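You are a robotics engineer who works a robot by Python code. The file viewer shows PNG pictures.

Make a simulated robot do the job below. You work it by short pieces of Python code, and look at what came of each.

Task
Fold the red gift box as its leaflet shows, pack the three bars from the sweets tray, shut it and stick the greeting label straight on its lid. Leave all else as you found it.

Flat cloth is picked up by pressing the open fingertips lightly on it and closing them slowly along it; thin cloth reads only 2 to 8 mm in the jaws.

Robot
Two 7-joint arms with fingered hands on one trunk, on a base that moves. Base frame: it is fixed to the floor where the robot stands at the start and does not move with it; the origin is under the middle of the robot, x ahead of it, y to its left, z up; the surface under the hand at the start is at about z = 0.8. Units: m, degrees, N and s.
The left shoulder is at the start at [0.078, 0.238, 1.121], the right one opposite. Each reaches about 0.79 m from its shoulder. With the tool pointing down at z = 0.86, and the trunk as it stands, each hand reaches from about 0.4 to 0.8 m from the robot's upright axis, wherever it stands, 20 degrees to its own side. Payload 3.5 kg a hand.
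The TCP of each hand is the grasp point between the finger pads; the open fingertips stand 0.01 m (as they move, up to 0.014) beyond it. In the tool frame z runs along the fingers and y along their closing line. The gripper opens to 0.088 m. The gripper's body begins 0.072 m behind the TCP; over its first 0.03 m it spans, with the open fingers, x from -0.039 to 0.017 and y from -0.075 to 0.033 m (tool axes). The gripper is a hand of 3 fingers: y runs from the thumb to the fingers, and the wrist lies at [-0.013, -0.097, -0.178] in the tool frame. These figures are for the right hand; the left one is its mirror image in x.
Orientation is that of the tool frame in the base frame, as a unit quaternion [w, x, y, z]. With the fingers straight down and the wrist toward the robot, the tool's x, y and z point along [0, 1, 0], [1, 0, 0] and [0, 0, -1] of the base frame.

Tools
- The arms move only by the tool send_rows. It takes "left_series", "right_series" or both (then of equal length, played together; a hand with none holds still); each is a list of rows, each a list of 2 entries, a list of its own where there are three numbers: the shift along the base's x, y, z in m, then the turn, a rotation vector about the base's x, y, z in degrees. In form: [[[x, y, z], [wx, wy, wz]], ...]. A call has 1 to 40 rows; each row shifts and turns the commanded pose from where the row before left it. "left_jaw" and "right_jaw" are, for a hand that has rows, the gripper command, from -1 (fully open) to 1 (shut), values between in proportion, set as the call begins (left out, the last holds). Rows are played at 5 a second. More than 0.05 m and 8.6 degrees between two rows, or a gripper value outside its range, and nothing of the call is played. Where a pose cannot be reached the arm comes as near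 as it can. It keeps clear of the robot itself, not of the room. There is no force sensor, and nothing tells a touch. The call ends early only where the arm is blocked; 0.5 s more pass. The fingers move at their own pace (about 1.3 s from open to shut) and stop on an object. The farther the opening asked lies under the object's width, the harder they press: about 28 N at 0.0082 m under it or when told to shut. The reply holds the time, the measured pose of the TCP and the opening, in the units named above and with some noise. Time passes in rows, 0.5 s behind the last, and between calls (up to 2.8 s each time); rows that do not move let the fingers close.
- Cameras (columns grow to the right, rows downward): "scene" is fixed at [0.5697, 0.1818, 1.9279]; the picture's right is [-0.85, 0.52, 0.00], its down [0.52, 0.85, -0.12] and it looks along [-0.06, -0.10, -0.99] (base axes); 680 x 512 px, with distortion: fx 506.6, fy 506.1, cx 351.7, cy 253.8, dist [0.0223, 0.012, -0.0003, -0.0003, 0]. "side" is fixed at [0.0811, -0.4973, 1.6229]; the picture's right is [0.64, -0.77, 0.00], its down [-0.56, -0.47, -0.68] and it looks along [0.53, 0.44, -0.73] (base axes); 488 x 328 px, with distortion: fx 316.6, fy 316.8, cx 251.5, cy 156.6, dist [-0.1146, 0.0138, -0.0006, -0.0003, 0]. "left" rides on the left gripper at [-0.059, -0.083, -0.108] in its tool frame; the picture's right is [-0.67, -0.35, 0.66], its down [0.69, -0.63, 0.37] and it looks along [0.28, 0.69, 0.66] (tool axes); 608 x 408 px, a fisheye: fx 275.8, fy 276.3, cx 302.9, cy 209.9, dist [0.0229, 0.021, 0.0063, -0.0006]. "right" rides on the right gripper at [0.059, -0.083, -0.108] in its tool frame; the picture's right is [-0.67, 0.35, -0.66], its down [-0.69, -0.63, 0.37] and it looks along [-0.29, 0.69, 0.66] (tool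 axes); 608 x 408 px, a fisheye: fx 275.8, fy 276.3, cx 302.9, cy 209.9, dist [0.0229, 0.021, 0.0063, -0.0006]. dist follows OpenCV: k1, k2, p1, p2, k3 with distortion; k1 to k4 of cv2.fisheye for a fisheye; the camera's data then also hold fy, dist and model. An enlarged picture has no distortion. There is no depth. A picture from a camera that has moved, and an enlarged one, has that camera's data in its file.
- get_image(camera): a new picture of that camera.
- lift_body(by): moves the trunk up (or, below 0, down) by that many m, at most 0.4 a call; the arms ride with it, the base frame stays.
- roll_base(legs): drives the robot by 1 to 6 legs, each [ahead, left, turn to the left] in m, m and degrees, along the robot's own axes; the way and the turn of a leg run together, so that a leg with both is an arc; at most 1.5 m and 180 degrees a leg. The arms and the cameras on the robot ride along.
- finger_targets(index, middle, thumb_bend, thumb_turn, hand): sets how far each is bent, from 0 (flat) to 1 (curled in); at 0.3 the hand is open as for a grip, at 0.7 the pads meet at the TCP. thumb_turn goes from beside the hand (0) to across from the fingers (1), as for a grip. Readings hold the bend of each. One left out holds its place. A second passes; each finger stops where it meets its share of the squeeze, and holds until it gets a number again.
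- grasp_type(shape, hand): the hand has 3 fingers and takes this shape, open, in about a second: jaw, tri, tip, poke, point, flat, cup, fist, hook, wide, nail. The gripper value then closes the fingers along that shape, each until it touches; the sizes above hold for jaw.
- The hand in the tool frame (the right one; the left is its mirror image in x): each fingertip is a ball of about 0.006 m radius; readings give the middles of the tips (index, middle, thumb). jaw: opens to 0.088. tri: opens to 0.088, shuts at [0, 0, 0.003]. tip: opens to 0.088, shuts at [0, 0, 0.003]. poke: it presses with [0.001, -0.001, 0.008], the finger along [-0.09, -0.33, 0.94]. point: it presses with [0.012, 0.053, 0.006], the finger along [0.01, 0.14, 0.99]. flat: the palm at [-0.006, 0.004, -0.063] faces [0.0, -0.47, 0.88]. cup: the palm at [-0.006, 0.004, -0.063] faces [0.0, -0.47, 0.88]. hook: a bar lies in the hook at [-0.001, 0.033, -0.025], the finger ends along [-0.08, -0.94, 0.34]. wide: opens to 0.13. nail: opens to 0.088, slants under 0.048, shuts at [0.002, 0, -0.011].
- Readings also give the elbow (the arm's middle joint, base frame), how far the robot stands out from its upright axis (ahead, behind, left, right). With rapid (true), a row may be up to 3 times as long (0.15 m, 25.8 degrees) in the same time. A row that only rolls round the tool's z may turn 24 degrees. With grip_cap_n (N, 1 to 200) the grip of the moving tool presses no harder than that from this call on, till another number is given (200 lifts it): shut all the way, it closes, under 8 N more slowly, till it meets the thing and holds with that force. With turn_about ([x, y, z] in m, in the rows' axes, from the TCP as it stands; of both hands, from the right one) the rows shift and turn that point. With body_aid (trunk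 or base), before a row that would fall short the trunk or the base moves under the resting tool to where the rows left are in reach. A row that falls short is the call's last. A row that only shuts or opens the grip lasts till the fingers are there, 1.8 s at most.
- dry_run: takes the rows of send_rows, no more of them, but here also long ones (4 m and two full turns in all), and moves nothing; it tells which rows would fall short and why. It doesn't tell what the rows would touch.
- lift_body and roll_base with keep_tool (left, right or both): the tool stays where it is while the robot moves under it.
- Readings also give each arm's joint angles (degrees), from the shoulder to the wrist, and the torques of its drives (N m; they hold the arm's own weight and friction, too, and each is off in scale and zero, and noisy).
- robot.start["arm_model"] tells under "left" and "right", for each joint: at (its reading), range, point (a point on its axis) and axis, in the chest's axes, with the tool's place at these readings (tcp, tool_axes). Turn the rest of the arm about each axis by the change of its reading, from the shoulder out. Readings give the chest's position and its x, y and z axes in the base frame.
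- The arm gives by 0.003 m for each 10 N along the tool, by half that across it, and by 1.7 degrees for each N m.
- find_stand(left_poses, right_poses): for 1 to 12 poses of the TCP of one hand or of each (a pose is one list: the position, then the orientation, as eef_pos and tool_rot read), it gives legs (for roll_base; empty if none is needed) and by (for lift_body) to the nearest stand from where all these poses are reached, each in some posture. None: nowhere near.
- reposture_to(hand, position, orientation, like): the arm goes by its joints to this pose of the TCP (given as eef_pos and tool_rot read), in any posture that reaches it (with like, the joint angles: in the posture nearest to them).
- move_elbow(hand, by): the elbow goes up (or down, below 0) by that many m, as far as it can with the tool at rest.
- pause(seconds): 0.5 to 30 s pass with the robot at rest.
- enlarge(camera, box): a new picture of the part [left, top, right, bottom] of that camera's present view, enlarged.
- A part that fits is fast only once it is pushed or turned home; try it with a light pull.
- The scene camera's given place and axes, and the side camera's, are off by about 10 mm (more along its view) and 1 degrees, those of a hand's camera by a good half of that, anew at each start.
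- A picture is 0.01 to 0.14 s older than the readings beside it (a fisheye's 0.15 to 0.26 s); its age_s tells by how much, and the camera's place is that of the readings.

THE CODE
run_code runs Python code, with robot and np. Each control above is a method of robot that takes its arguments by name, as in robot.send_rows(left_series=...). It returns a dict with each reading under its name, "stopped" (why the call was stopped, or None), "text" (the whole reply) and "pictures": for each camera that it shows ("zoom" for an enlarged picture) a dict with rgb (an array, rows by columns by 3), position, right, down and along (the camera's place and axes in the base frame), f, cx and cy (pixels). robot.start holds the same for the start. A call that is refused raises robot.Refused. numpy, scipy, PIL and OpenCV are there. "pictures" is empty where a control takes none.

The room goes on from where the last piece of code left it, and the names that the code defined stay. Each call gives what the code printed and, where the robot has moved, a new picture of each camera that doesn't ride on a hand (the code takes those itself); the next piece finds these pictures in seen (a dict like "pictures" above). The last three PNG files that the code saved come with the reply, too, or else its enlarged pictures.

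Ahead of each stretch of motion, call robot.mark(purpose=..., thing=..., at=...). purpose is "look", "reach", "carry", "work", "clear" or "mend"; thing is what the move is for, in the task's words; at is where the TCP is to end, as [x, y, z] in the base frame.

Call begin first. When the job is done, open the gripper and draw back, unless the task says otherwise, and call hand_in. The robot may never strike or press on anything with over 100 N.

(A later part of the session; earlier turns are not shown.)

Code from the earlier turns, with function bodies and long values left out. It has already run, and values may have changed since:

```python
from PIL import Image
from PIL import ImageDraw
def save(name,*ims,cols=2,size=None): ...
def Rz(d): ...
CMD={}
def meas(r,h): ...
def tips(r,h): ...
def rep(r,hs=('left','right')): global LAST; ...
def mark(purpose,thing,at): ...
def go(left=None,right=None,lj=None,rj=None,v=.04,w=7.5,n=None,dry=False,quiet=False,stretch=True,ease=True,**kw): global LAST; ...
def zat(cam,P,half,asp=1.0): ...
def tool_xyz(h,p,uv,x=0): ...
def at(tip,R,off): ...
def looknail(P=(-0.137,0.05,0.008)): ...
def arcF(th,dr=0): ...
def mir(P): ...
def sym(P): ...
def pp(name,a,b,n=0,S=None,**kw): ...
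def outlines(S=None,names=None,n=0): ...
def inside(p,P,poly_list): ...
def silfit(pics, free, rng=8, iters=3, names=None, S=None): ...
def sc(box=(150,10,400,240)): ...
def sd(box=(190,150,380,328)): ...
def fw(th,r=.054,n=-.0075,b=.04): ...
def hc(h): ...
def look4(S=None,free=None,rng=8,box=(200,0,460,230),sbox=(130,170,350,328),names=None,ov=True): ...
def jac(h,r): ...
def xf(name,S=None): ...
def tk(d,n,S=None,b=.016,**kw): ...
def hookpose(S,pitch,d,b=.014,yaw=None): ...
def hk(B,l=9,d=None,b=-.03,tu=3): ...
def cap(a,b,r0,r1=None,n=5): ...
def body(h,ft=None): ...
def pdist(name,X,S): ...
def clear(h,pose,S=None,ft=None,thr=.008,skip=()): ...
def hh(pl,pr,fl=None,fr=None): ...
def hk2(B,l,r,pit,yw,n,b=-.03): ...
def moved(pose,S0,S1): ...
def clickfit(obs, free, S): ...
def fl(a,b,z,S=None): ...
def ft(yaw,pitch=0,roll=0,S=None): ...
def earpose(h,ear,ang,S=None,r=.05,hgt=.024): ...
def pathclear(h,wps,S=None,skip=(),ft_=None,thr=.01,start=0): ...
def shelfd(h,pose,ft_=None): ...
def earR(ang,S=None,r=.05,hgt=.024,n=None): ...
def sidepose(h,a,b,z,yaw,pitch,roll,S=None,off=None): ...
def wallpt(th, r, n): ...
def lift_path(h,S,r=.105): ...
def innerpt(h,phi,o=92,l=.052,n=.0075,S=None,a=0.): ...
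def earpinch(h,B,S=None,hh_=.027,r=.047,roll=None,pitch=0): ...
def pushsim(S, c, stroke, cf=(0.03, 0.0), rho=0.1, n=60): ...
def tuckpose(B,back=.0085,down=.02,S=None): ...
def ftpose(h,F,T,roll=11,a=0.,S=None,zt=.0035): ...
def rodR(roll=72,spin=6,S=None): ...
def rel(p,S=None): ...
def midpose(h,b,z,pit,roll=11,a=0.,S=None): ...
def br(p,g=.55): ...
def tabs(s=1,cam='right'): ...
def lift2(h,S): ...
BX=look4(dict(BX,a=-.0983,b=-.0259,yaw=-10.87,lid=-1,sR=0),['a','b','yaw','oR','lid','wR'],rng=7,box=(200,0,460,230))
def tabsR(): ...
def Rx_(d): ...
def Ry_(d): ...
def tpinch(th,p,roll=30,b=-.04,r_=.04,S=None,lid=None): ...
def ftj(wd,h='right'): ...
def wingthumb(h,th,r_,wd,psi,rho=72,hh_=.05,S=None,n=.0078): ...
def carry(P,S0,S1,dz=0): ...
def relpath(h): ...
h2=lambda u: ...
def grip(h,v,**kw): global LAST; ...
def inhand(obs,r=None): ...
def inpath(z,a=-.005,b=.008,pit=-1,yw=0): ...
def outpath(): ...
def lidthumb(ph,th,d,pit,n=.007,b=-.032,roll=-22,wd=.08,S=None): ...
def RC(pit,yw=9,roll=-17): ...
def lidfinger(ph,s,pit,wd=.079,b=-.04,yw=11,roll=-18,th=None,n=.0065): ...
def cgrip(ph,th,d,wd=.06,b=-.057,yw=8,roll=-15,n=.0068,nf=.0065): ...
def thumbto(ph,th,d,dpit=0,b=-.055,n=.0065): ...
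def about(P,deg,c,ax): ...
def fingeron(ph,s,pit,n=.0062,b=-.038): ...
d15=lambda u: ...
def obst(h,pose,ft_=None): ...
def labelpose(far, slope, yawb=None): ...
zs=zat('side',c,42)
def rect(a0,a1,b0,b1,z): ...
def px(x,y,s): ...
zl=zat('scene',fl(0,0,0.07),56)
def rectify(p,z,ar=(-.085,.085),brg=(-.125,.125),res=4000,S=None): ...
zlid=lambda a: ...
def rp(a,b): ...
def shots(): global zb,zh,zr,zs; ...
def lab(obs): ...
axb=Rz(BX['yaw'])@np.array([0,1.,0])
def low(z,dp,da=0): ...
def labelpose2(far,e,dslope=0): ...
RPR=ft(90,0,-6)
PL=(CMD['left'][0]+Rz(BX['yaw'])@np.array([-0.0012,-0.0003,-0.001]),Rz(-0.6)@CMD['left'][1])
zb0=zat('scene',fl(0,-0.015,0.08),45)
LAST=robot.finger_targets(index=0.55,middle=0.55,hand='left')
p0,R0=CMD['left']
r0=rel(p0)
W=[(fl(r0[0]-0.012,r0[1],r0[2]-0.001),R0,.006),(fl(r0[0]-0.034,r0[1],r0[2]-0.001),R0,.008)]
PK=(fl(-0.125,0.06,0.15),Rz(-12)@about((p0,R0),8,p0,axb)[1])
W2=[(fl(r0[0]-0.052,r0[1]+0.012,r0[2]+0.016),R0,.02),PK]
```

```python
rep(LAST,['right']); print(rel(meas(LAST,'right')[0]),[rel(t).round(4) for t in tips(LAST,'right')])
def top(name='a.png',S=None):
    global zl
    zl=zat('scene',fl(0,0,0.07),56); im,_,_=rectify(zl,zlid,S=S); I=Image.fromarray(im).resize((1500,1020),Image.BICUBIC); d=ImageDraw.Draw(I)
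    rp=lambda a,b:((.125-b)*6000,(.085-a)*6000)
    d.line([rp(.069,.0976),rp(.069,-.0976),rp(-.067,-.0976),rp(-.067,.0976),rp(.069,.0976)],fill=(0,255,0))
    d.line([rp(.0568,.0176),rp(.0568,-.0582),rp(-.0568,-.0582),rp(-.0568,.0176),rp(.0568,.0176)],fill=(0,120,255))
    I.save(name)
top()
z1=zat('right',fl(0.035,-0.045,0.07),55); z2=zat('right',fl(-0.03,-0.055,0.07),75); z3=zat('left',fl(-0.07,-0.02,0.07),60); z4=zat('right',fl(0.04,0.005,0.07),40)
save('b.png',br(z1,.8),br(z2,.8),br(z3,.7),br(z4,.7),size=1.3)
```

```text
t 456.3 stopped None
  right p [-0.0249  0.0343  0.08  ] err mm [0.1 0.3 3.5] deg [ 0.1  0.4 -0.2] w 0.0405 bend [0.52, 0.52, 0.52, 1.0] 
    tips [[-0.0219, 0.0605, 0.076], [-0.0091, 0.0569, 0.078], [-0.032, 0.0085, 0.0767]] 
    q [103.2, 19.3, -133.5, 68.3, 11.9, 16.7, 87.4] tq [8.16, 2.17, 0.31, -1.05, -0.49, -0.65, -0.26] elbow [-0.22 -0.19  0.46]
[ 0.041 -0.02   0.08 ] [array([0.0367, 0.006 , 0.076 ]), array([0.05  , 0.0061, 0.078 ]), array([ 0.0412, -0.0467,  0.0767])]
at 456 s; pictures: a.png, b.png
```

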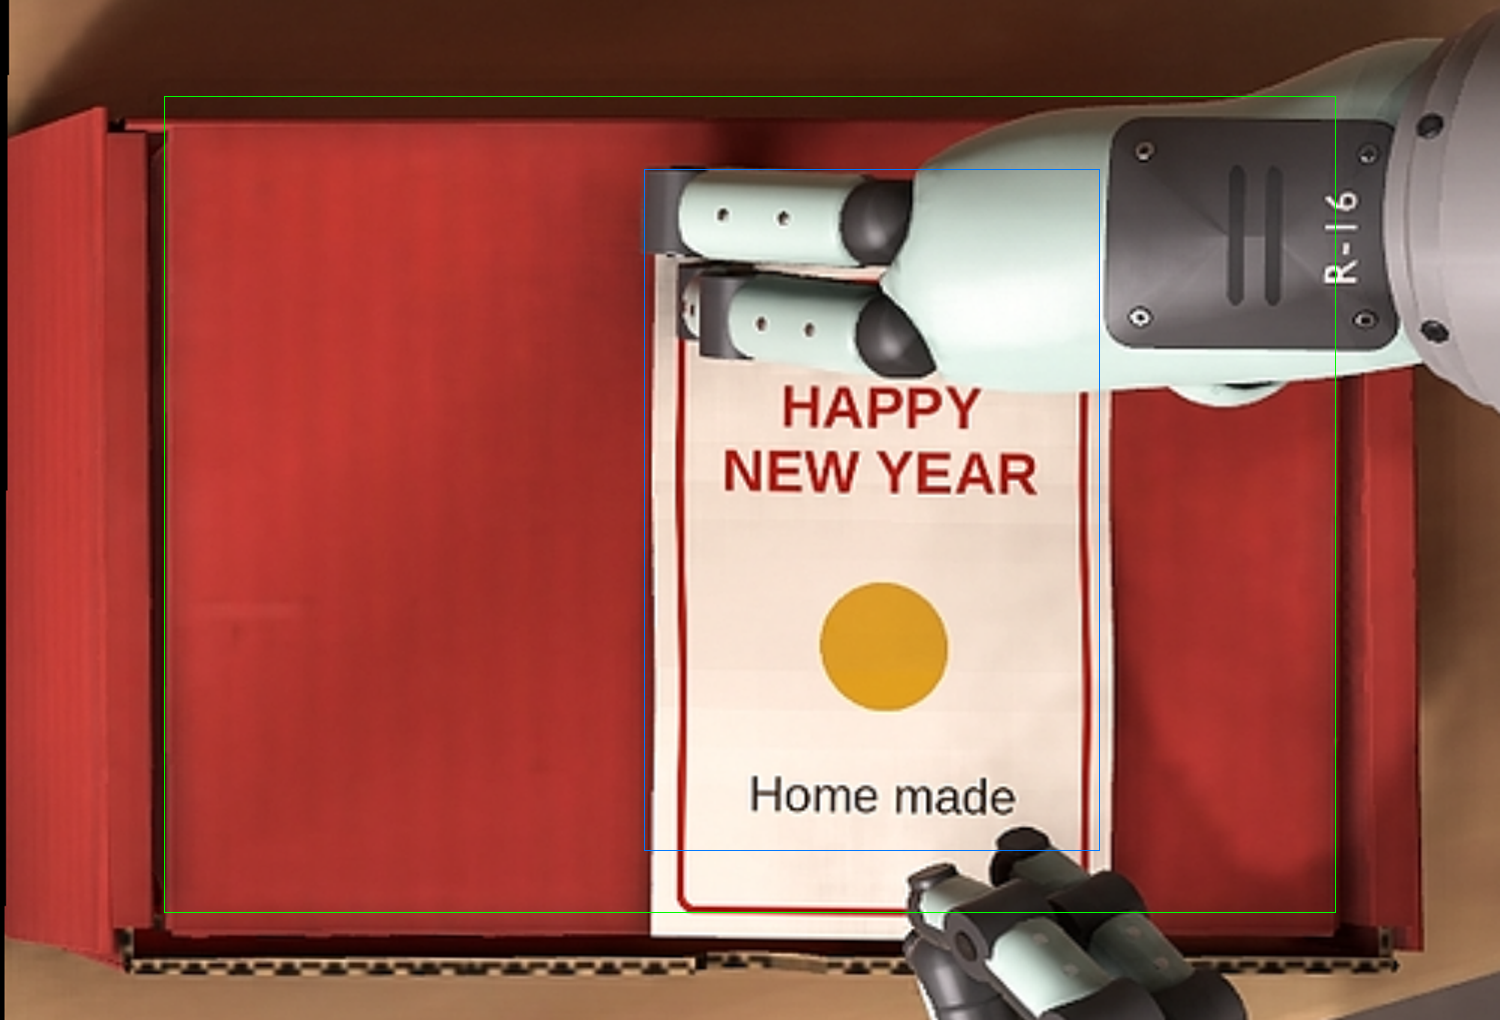

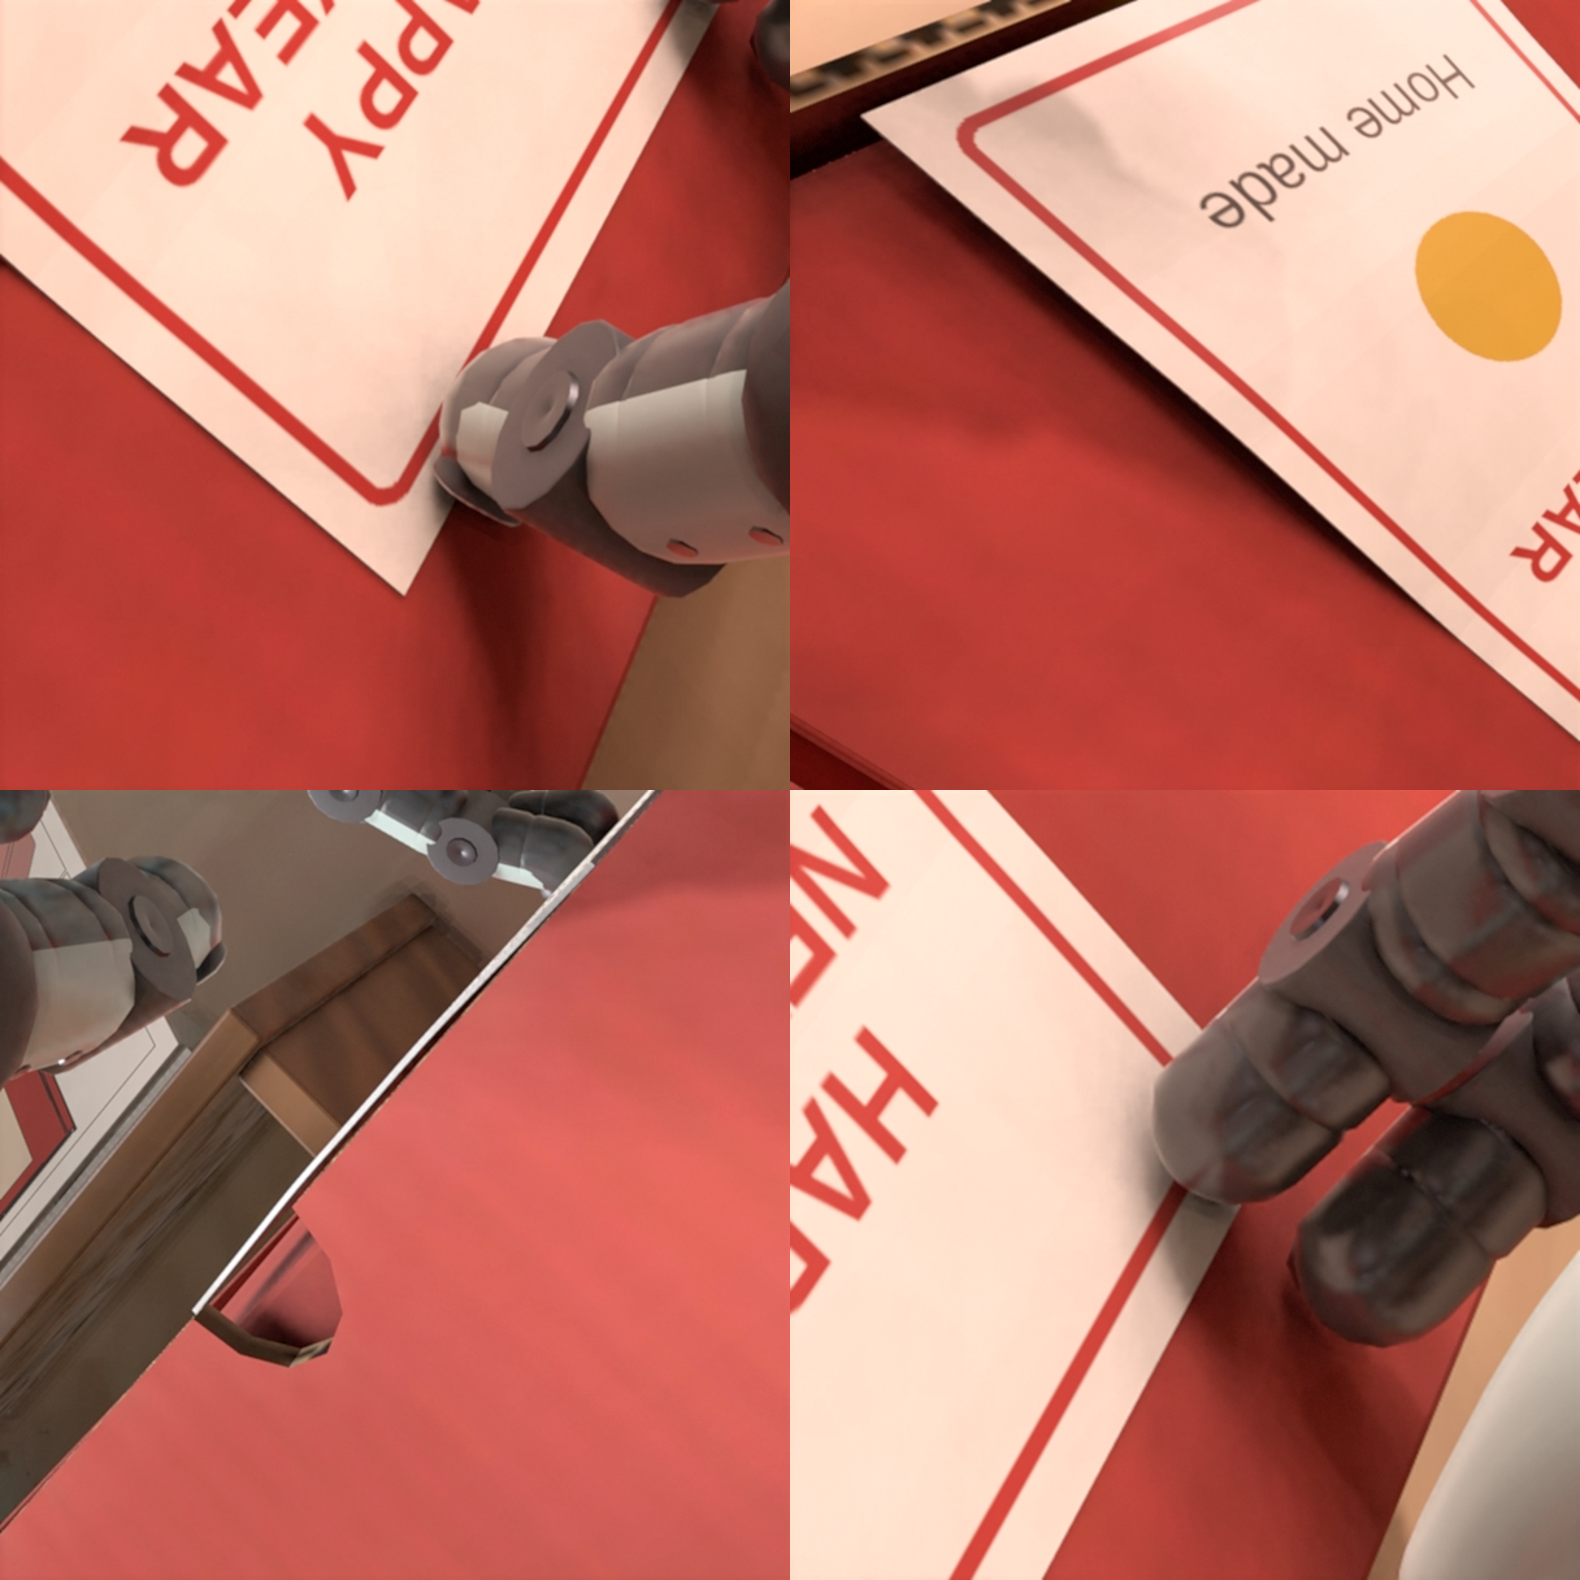

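```python
d=Rz(BX['yaw'])@np.array([-0.0038,0,0]); BX['a']+=d[0]; BX['b']+=d[1]; BX['yaw']=-15.9
RPR=ft(90,0,-6)
for yw,pt in((0,25),(-15,25),(-30,25),(-15,32)):
    RL=ft(yw,pt,0); PS=(fl(-0.03,0.066,0.078),RL)
    print(yw,pt,(Rz(-BX['yaw'])@RL).round(2).tolist(),[hh(PS,(fl(a,-0.0203,0.076),RPR),fl=ftj(0.0,'left')) for a in(0.03,0,-0.04)],clear('left',PS,ft=ftj(0.0,'left')),obst('left',PS))
    go(left=[(fl(-0.075,0.02,0.112),about(CMD['left'],10,CMD['left'][0],axb)[1]),(fl(-0.035,0.064,0.10),RL),PS],dry=True)
print(ftj(0.0,'left'))
```

```text
0 25 [[-0.0, 0.91, 0.42], [1.0, -0.0, -0.0], [0.0, 0.42, -0.91]] [(np.float64(0.029), 'f0-f0'), (np.float64(0.02), 'f0-f0'), (np.float64(0.023), 'f0-f1')] thumb-F:7 thumb-lid:-3 thumb-tuck:7 f0-lid:1 f1-lid:1 {}
8 rows: every row is in reach
-15 25 [[0.26, 0.88, 0.41], [0.97, -0.23, -0.11], [0.0, 0.42, -0.91]] [(np.float64(0.029), 'f0-f0'), (np.float64(0.016), 'f0-f0'), (np.float64(0.018), 'f0-f1')] thumb-F:7 thumb-lid:-3 thumb-tuck:7 f0-lid:1 f1-lid:1 {}
9 rows: every row is in reach
-30 25 [[0.5, 0.78, 0.37], [0.87, -0.45, -0.21], [0.0, 0.42, -0.91]] [(np.float64(0.03), 'f0-f0'), (np.float64(0.014), 'f0-f0'), (np.float64(0.014), 'f0-f1')] thumb-lid:-3 thumb-tuck:7 f0-lid:1 f1-lid:1 {}
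11 rows: every row is in reach
-15 32 [[0.26, 0.82, 0.51], [0.97, -0.22, -0.14], [0.0, 0.53, -0.85]] [(np.float64(0.033), 'f0-f0'), (np.float64(0.018), 'f0-f0'), (np.float64(0.018), 'f0-f1')] thumb-F:3 thumb-lid:-3 thumb-tuck:3 f0-lid:2 f1-lid:2 {}
9 rows: every row is in reach
[[-0.005  0.006  0.003]
 [ 0.009  0.006  0.003]
 [-0.    -0.006  0.002]]
at 456 s; pictures: scene, side
```

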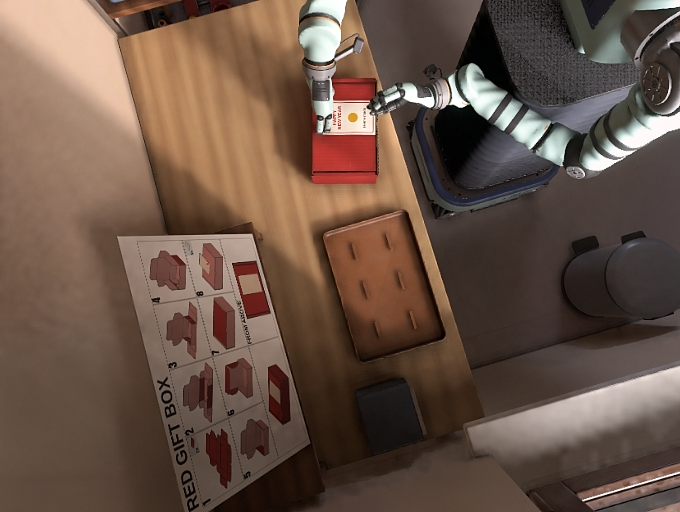

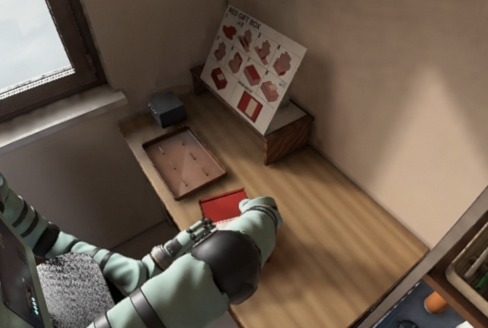

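```python
RL=ft(8,25,0); PS=(fl(-0.025,0.072,0.0755),RL)
WL=[(fl(-0.068,0.012,0.114),about(CMD['left'],10,CMD['left'][0],axb)[1]),(fl(-0.029,0.069,0.098),RL),(fl(-0.025,0.072,0.085),RL,.01)]
WR=[(fl(0.0445,-0.0203,0.087),RPR),(fl(0.024,-0.0218,0.087),RPR)]
pathclear('left',WL,ft_=ftj(0.0,'left'),thr=.006)
if go(left=WL+[PS],right=WR,dry=True):
    mark('mend','greeting label',PS[0])
    go(left=WL,right=WR,lj=1,quiet=True)
    go(left=[PS],right=[(fl(0.024,-0.0218,0.0795),RPR)],v=.004)
print(rel(meas(LAST,'right')[0]),[rel(t).round(4) for t in tips(LAST,'right')])
top(); zr=zat('right',fl(0.0,-0.02,0.07),130); zh=zat('left',fl(0.0,-0.02,0.07),130); save('b.png',zr,zh,size=1.5)
```

```text
left 16 steps: thumb-lid:4@15
9 rows: every row is in reach
t 460.5 stopped None
  left p [-0.0672  0.1408  0.0769] err mm [-0.4 -1.1  1.4] deg [ 0.  -0.4  0.4] w 0.0 bend [0.69, 0.71, 0.7, 1.0] 
    tips [[-0.0608, 0.1373, 0.0761], [-0.0608, 0.1489, 0.0762], [-0.0657, 0.1427, 0.0762]] 
    q [20.4, 28.3, -37.5, 110.3, 149.9, 67.0, -147.9] tq [6.1, 1.91, 2.4, 2.52, 0.3, 0.18, 0.02] elbow [-0.43  0.38  0.16]
  right p [-0.0434  0.038   0.0811] err mm [ 2.  -0.3  1.6] deg [-0.   0.1 -0.3] w 0.0392 bend [0.52, 0.52, 0.53, 1.0] 
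    tips [[-0.0403, 0.0638, 0.0769], [-0.0276, 0.0606, 0.0791], [-0.0512, 0.013, 0.0783]] 
    q [104.5, 21.1, -132.1, 75.3, 13.4, 10.7, 88.1] tq [10.82, 2.78, 3.31, -0.73, -0.18, 0.16, -0.19] elbow [-0.22 -0.19  0.47]
[ 0.026  -0.0215  0.0811] [array([0.0219, 0.0041, 0.0769]), array([0.035 , 0.0046, 0.0791]), array([ 0.0254, -0.0477,  0.0783])]
at 461 s; pictures: scene, side, a.png, b.png
```

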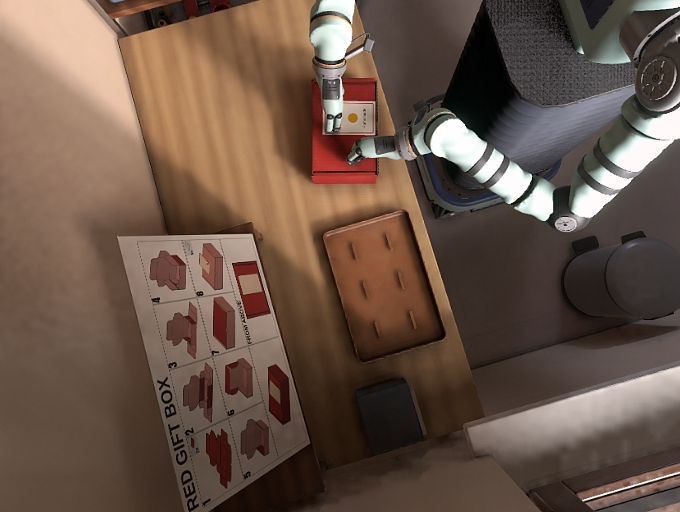

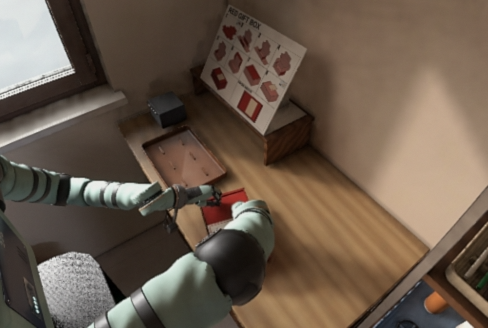

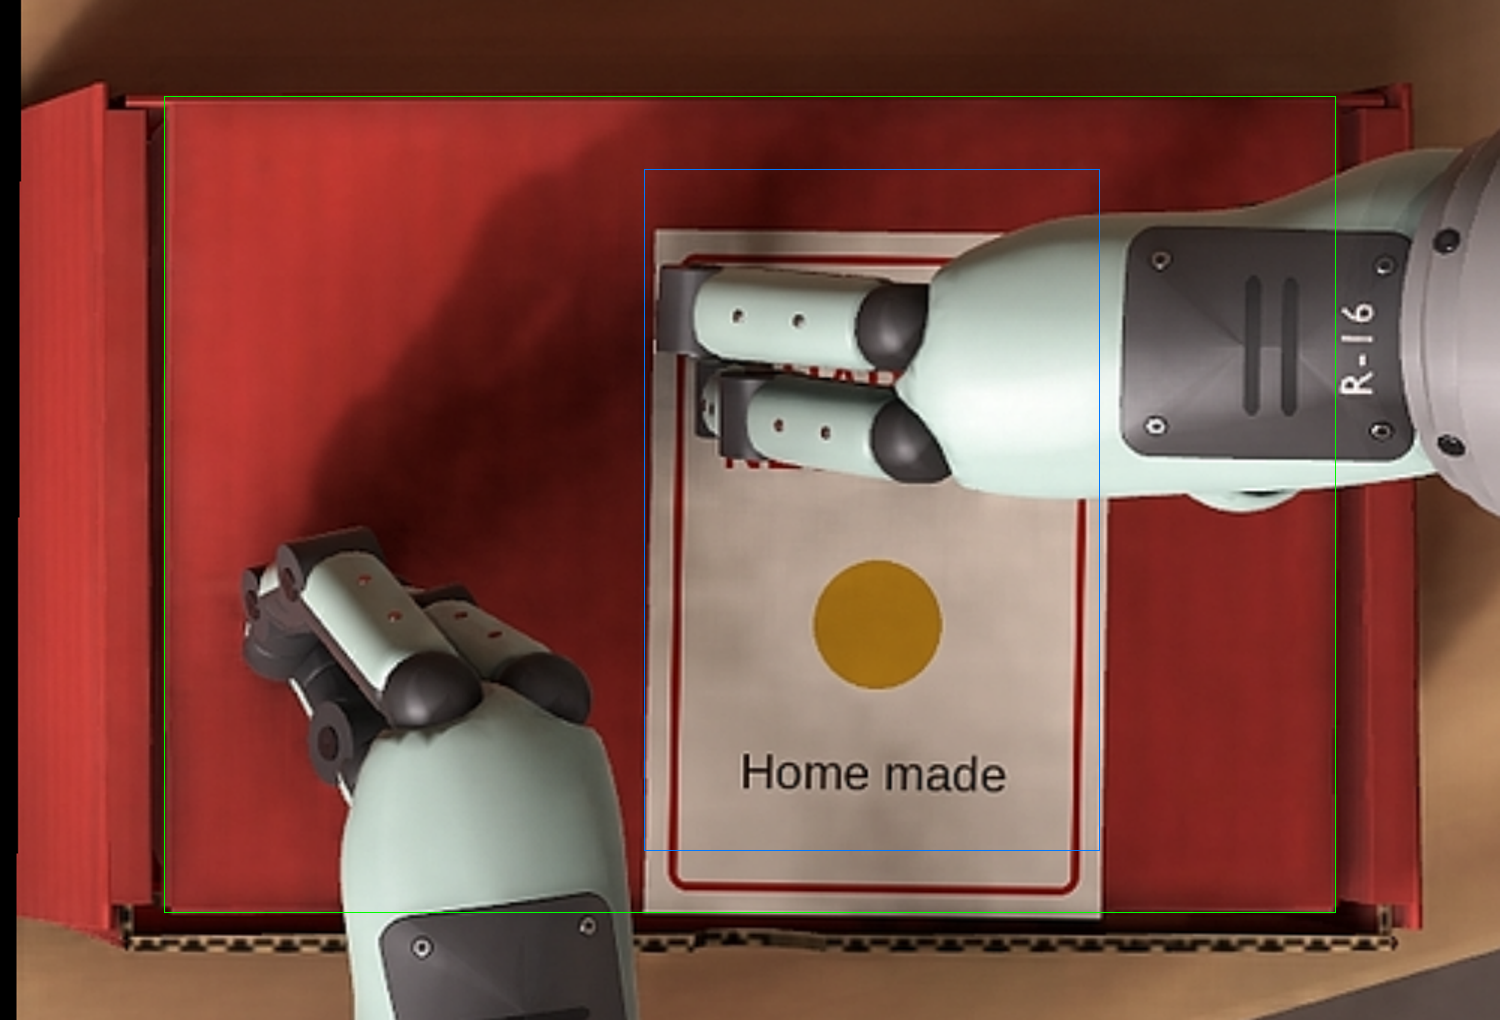

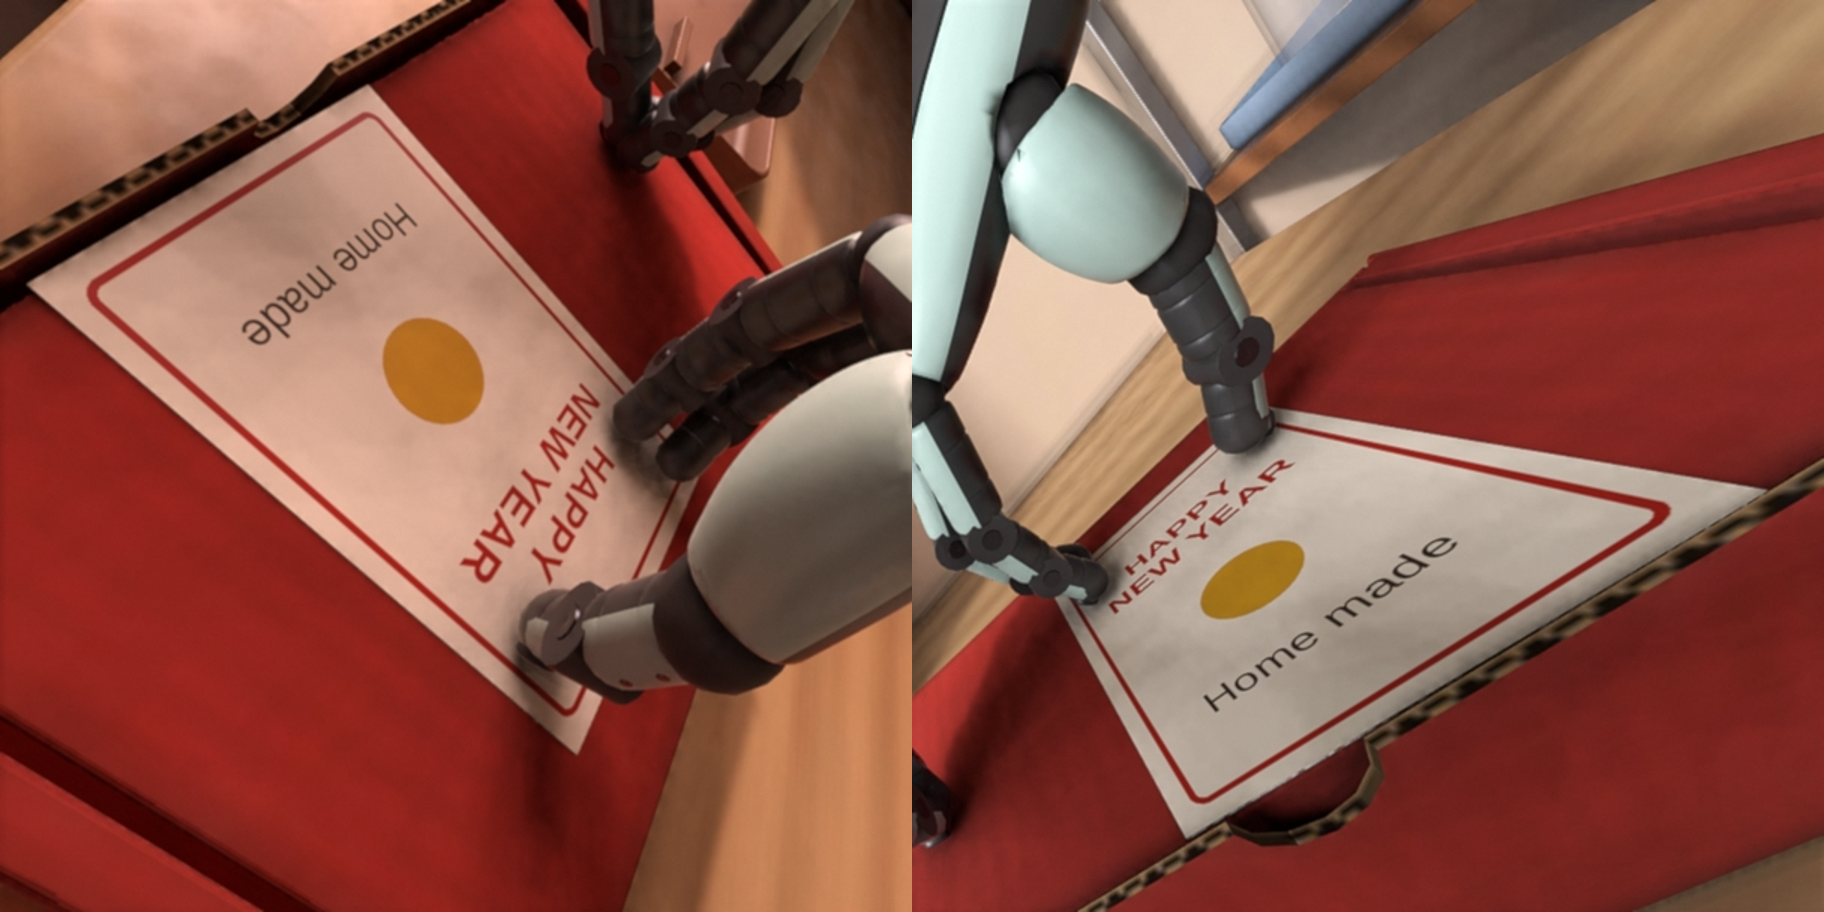

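```python
mark('mend','greeting label',fl(0.036,-0.0205,0.0785))
R1=Rz(0.9)@RPR
go(left=[(fl(-0.025,0.072,0.0738),RL)],right=[(fl(0.0245,-0.0218,0.0783),RPR),(fl(0.036,-0.0205,0.0785),R1)],v=.003,stretch=False)
print(rel(meas(LAST,'right')[0]),[rel(t).round(4) for t in tips(LAST,'right')])
top(); zr=zat('right',fl(0.0,-0.02,0.07),130); zh=zat('left',fl(0.0,-0.02,0.07),130); save('b.png',zr,zh,size=1.5)
```

```text
t 462.0 stopped None
  left p [-0.0669  0.1424  0.0766] err mm [-0.1  0.4  2.8] deg [-0.  -0.6  0.3] w 0.0 bend [0.68, 0.71, 0.7, 1.0] 
    tips [[-0.0597, 0.1404, 0.076], [-0.0605, 0.1504, 0.0759], [-0.0643, 0.1441, 0.0768]] 
    q [20.4, 28.2, -37.6, 110.0, 149.9, 66.7, -147.7] tq [5.44, 1.8, 1.99, 2.52, 0.47, 0.32, 0.0] elbow [-0.43  0.38  0.16]
  right p [-0.0331  0.0367  0.0796] err mm [0.4 0.4 1.1] deg [ 0.4  0.4 -0.7] w 0.0406 bend [0.52, 0.52, 0.52, 1.0] 
    tips [[-0.0303, 0.0629, 0.076], [-0.0175, 0.0594, 0.0777], [-0.0407, 0.0101, 0.0767]] 
    q [103.5, 20.3, -132.6, 71.2, 12.2, 15.0, 86.9] tq [10.14, 2.94, 0.82, -2.08, -0.37, -0.79, -0.23] elbow [-0.22 -0.19  0.46]
[ 0.0363 -0.02    0.0796] [array([0.0317, 0.006 , 0.076 ]), array([0.045 , 0.0062, 0.0777]), array([ 0.0362, -0.0477,  0.0767])]
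at 462 s; pictures: scene, side, a.png, b.png
```

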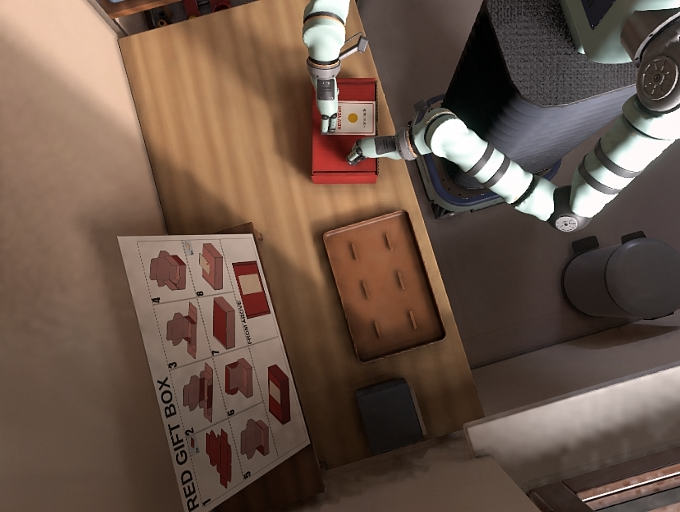

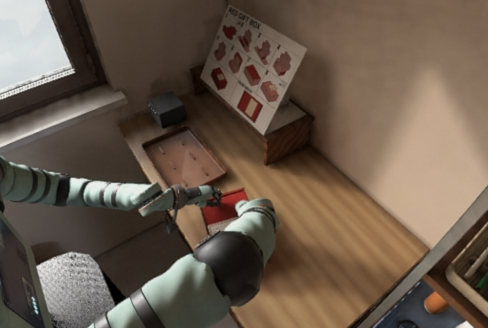

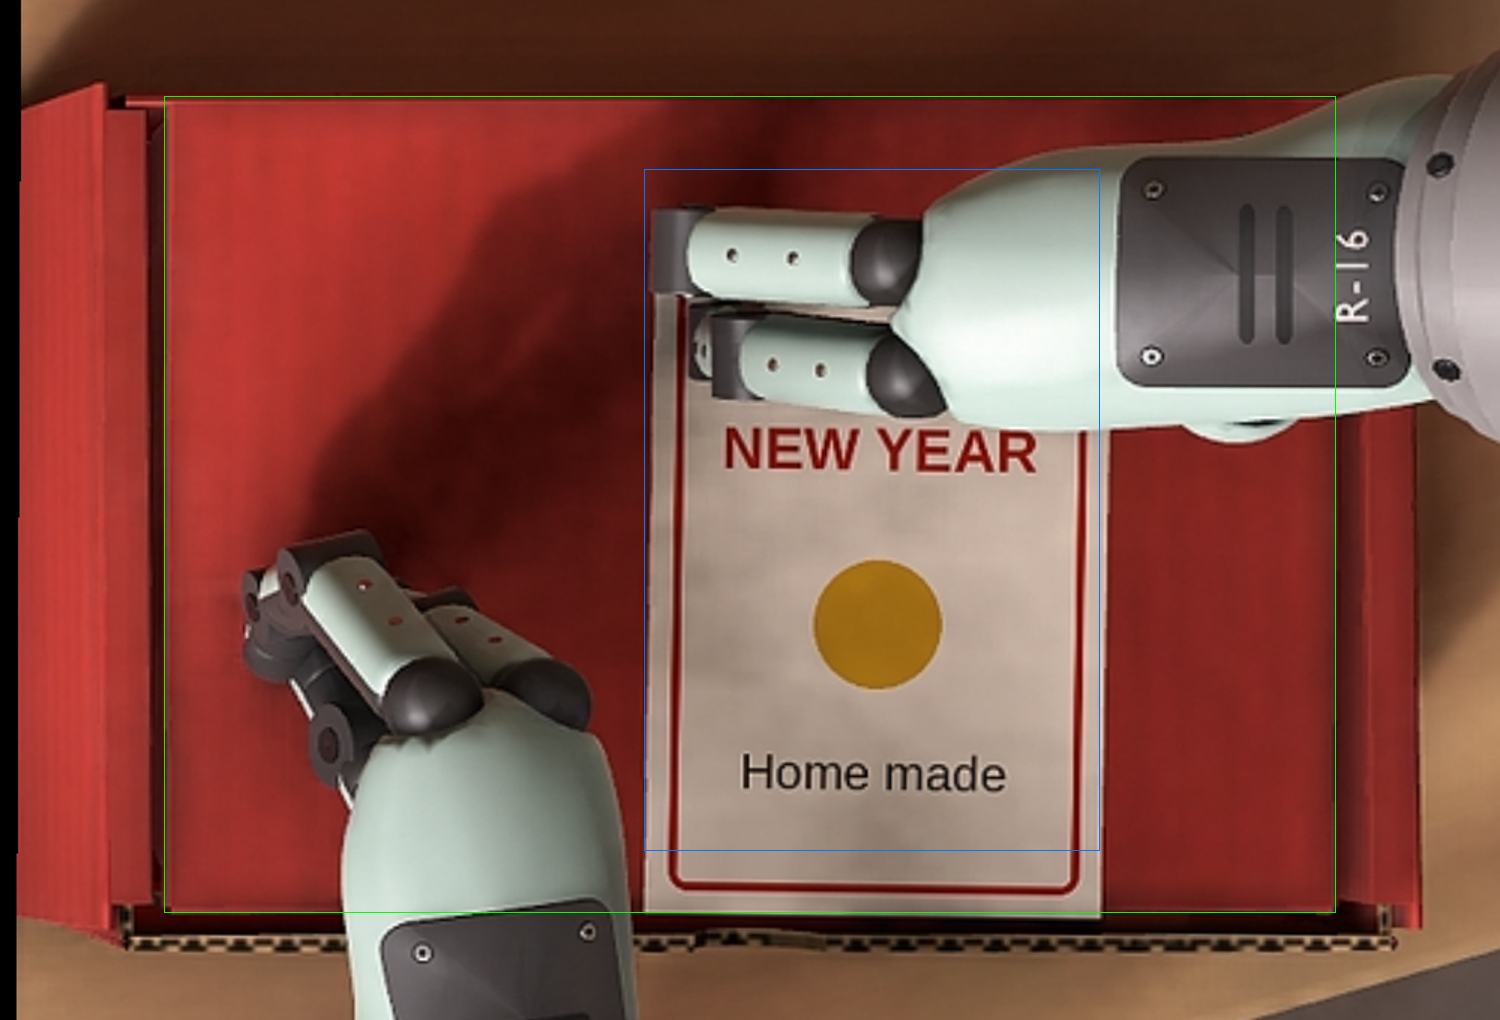

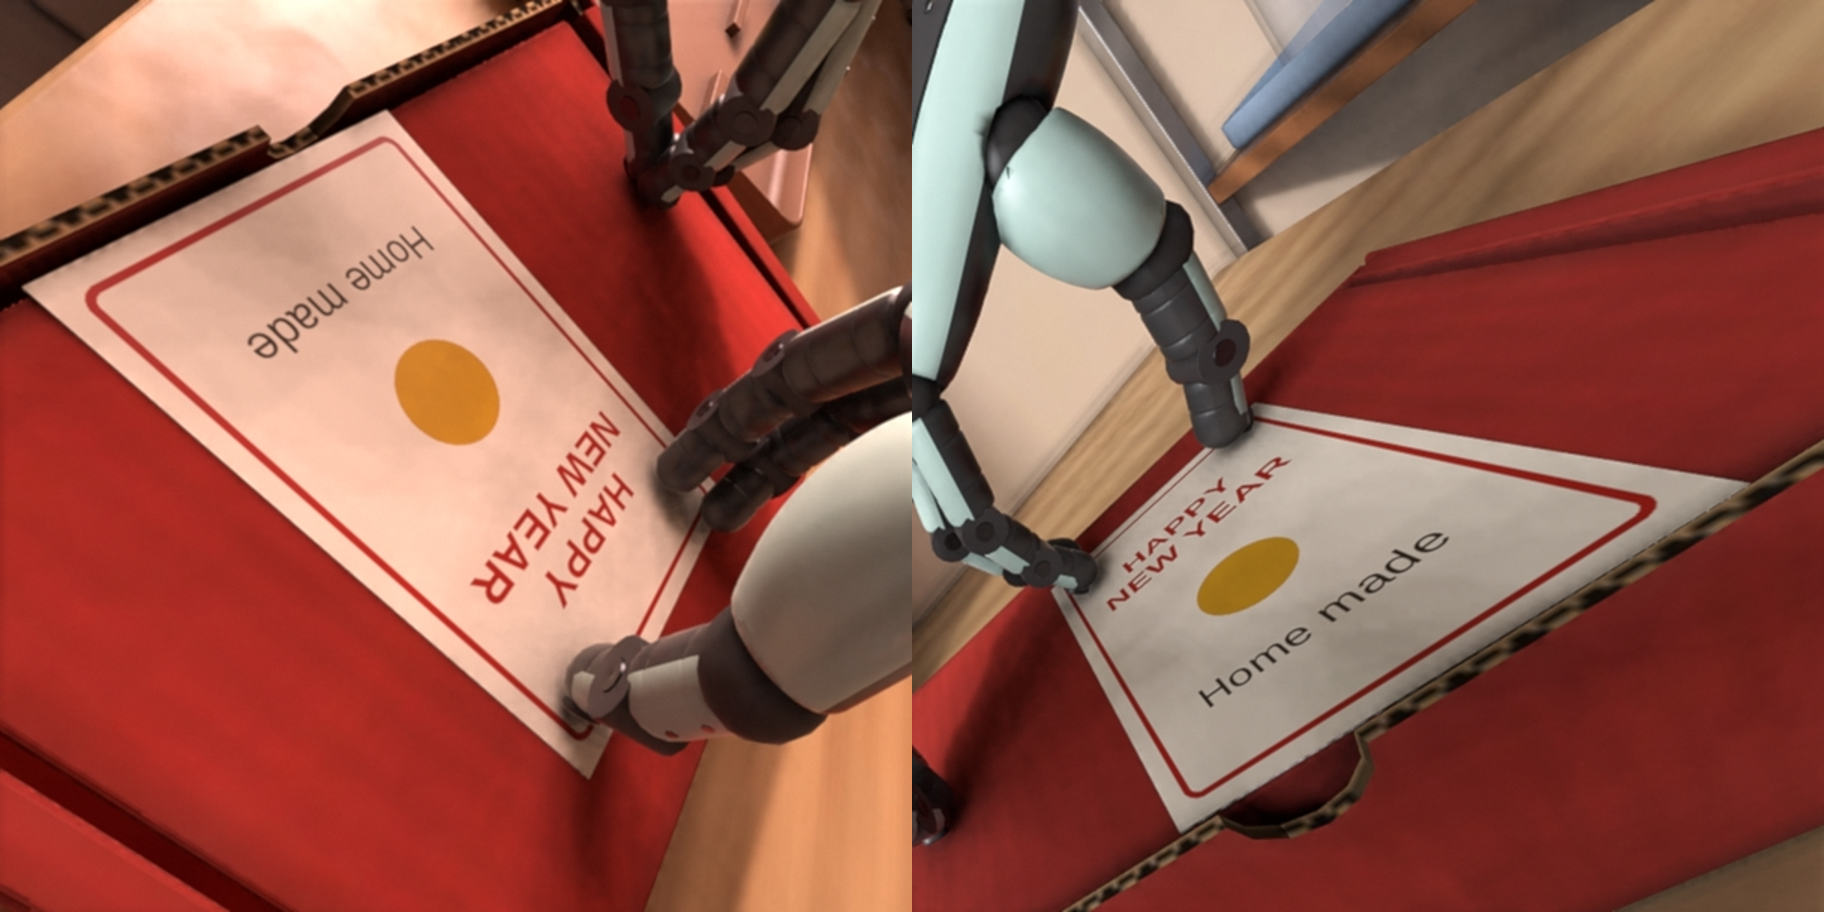

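```python
za=sc((225,250,305,330)); zc=sc((185,230,245,300)); zd=sc((255,355,305,435)); ze=sd((225,80,285,135))
def rot(p,k): return np.ascontiguousarray(np.rot90(br(p,.8),k))
save('a.png',rot(za,-1),rot(zc,-1),rot(zd,-1),br(ze,.8),size=1.3)
z1=zat('left',fl(-0.067,-0.01,0.068),75); z2=zat('right',fl(-0.06,-0.055,0.068),40); z3=zat('right',fl(0.04,-0.058,0.07),40); z4=zat('right',fl(-0.065,0.01,0.068),35)
save('b.png',br(z1,.7),br(z2,.8),br(z3,.8),br(z4,.8),size=1.3)
```

```text
at 462 s; pictures: a.png, b.png
```

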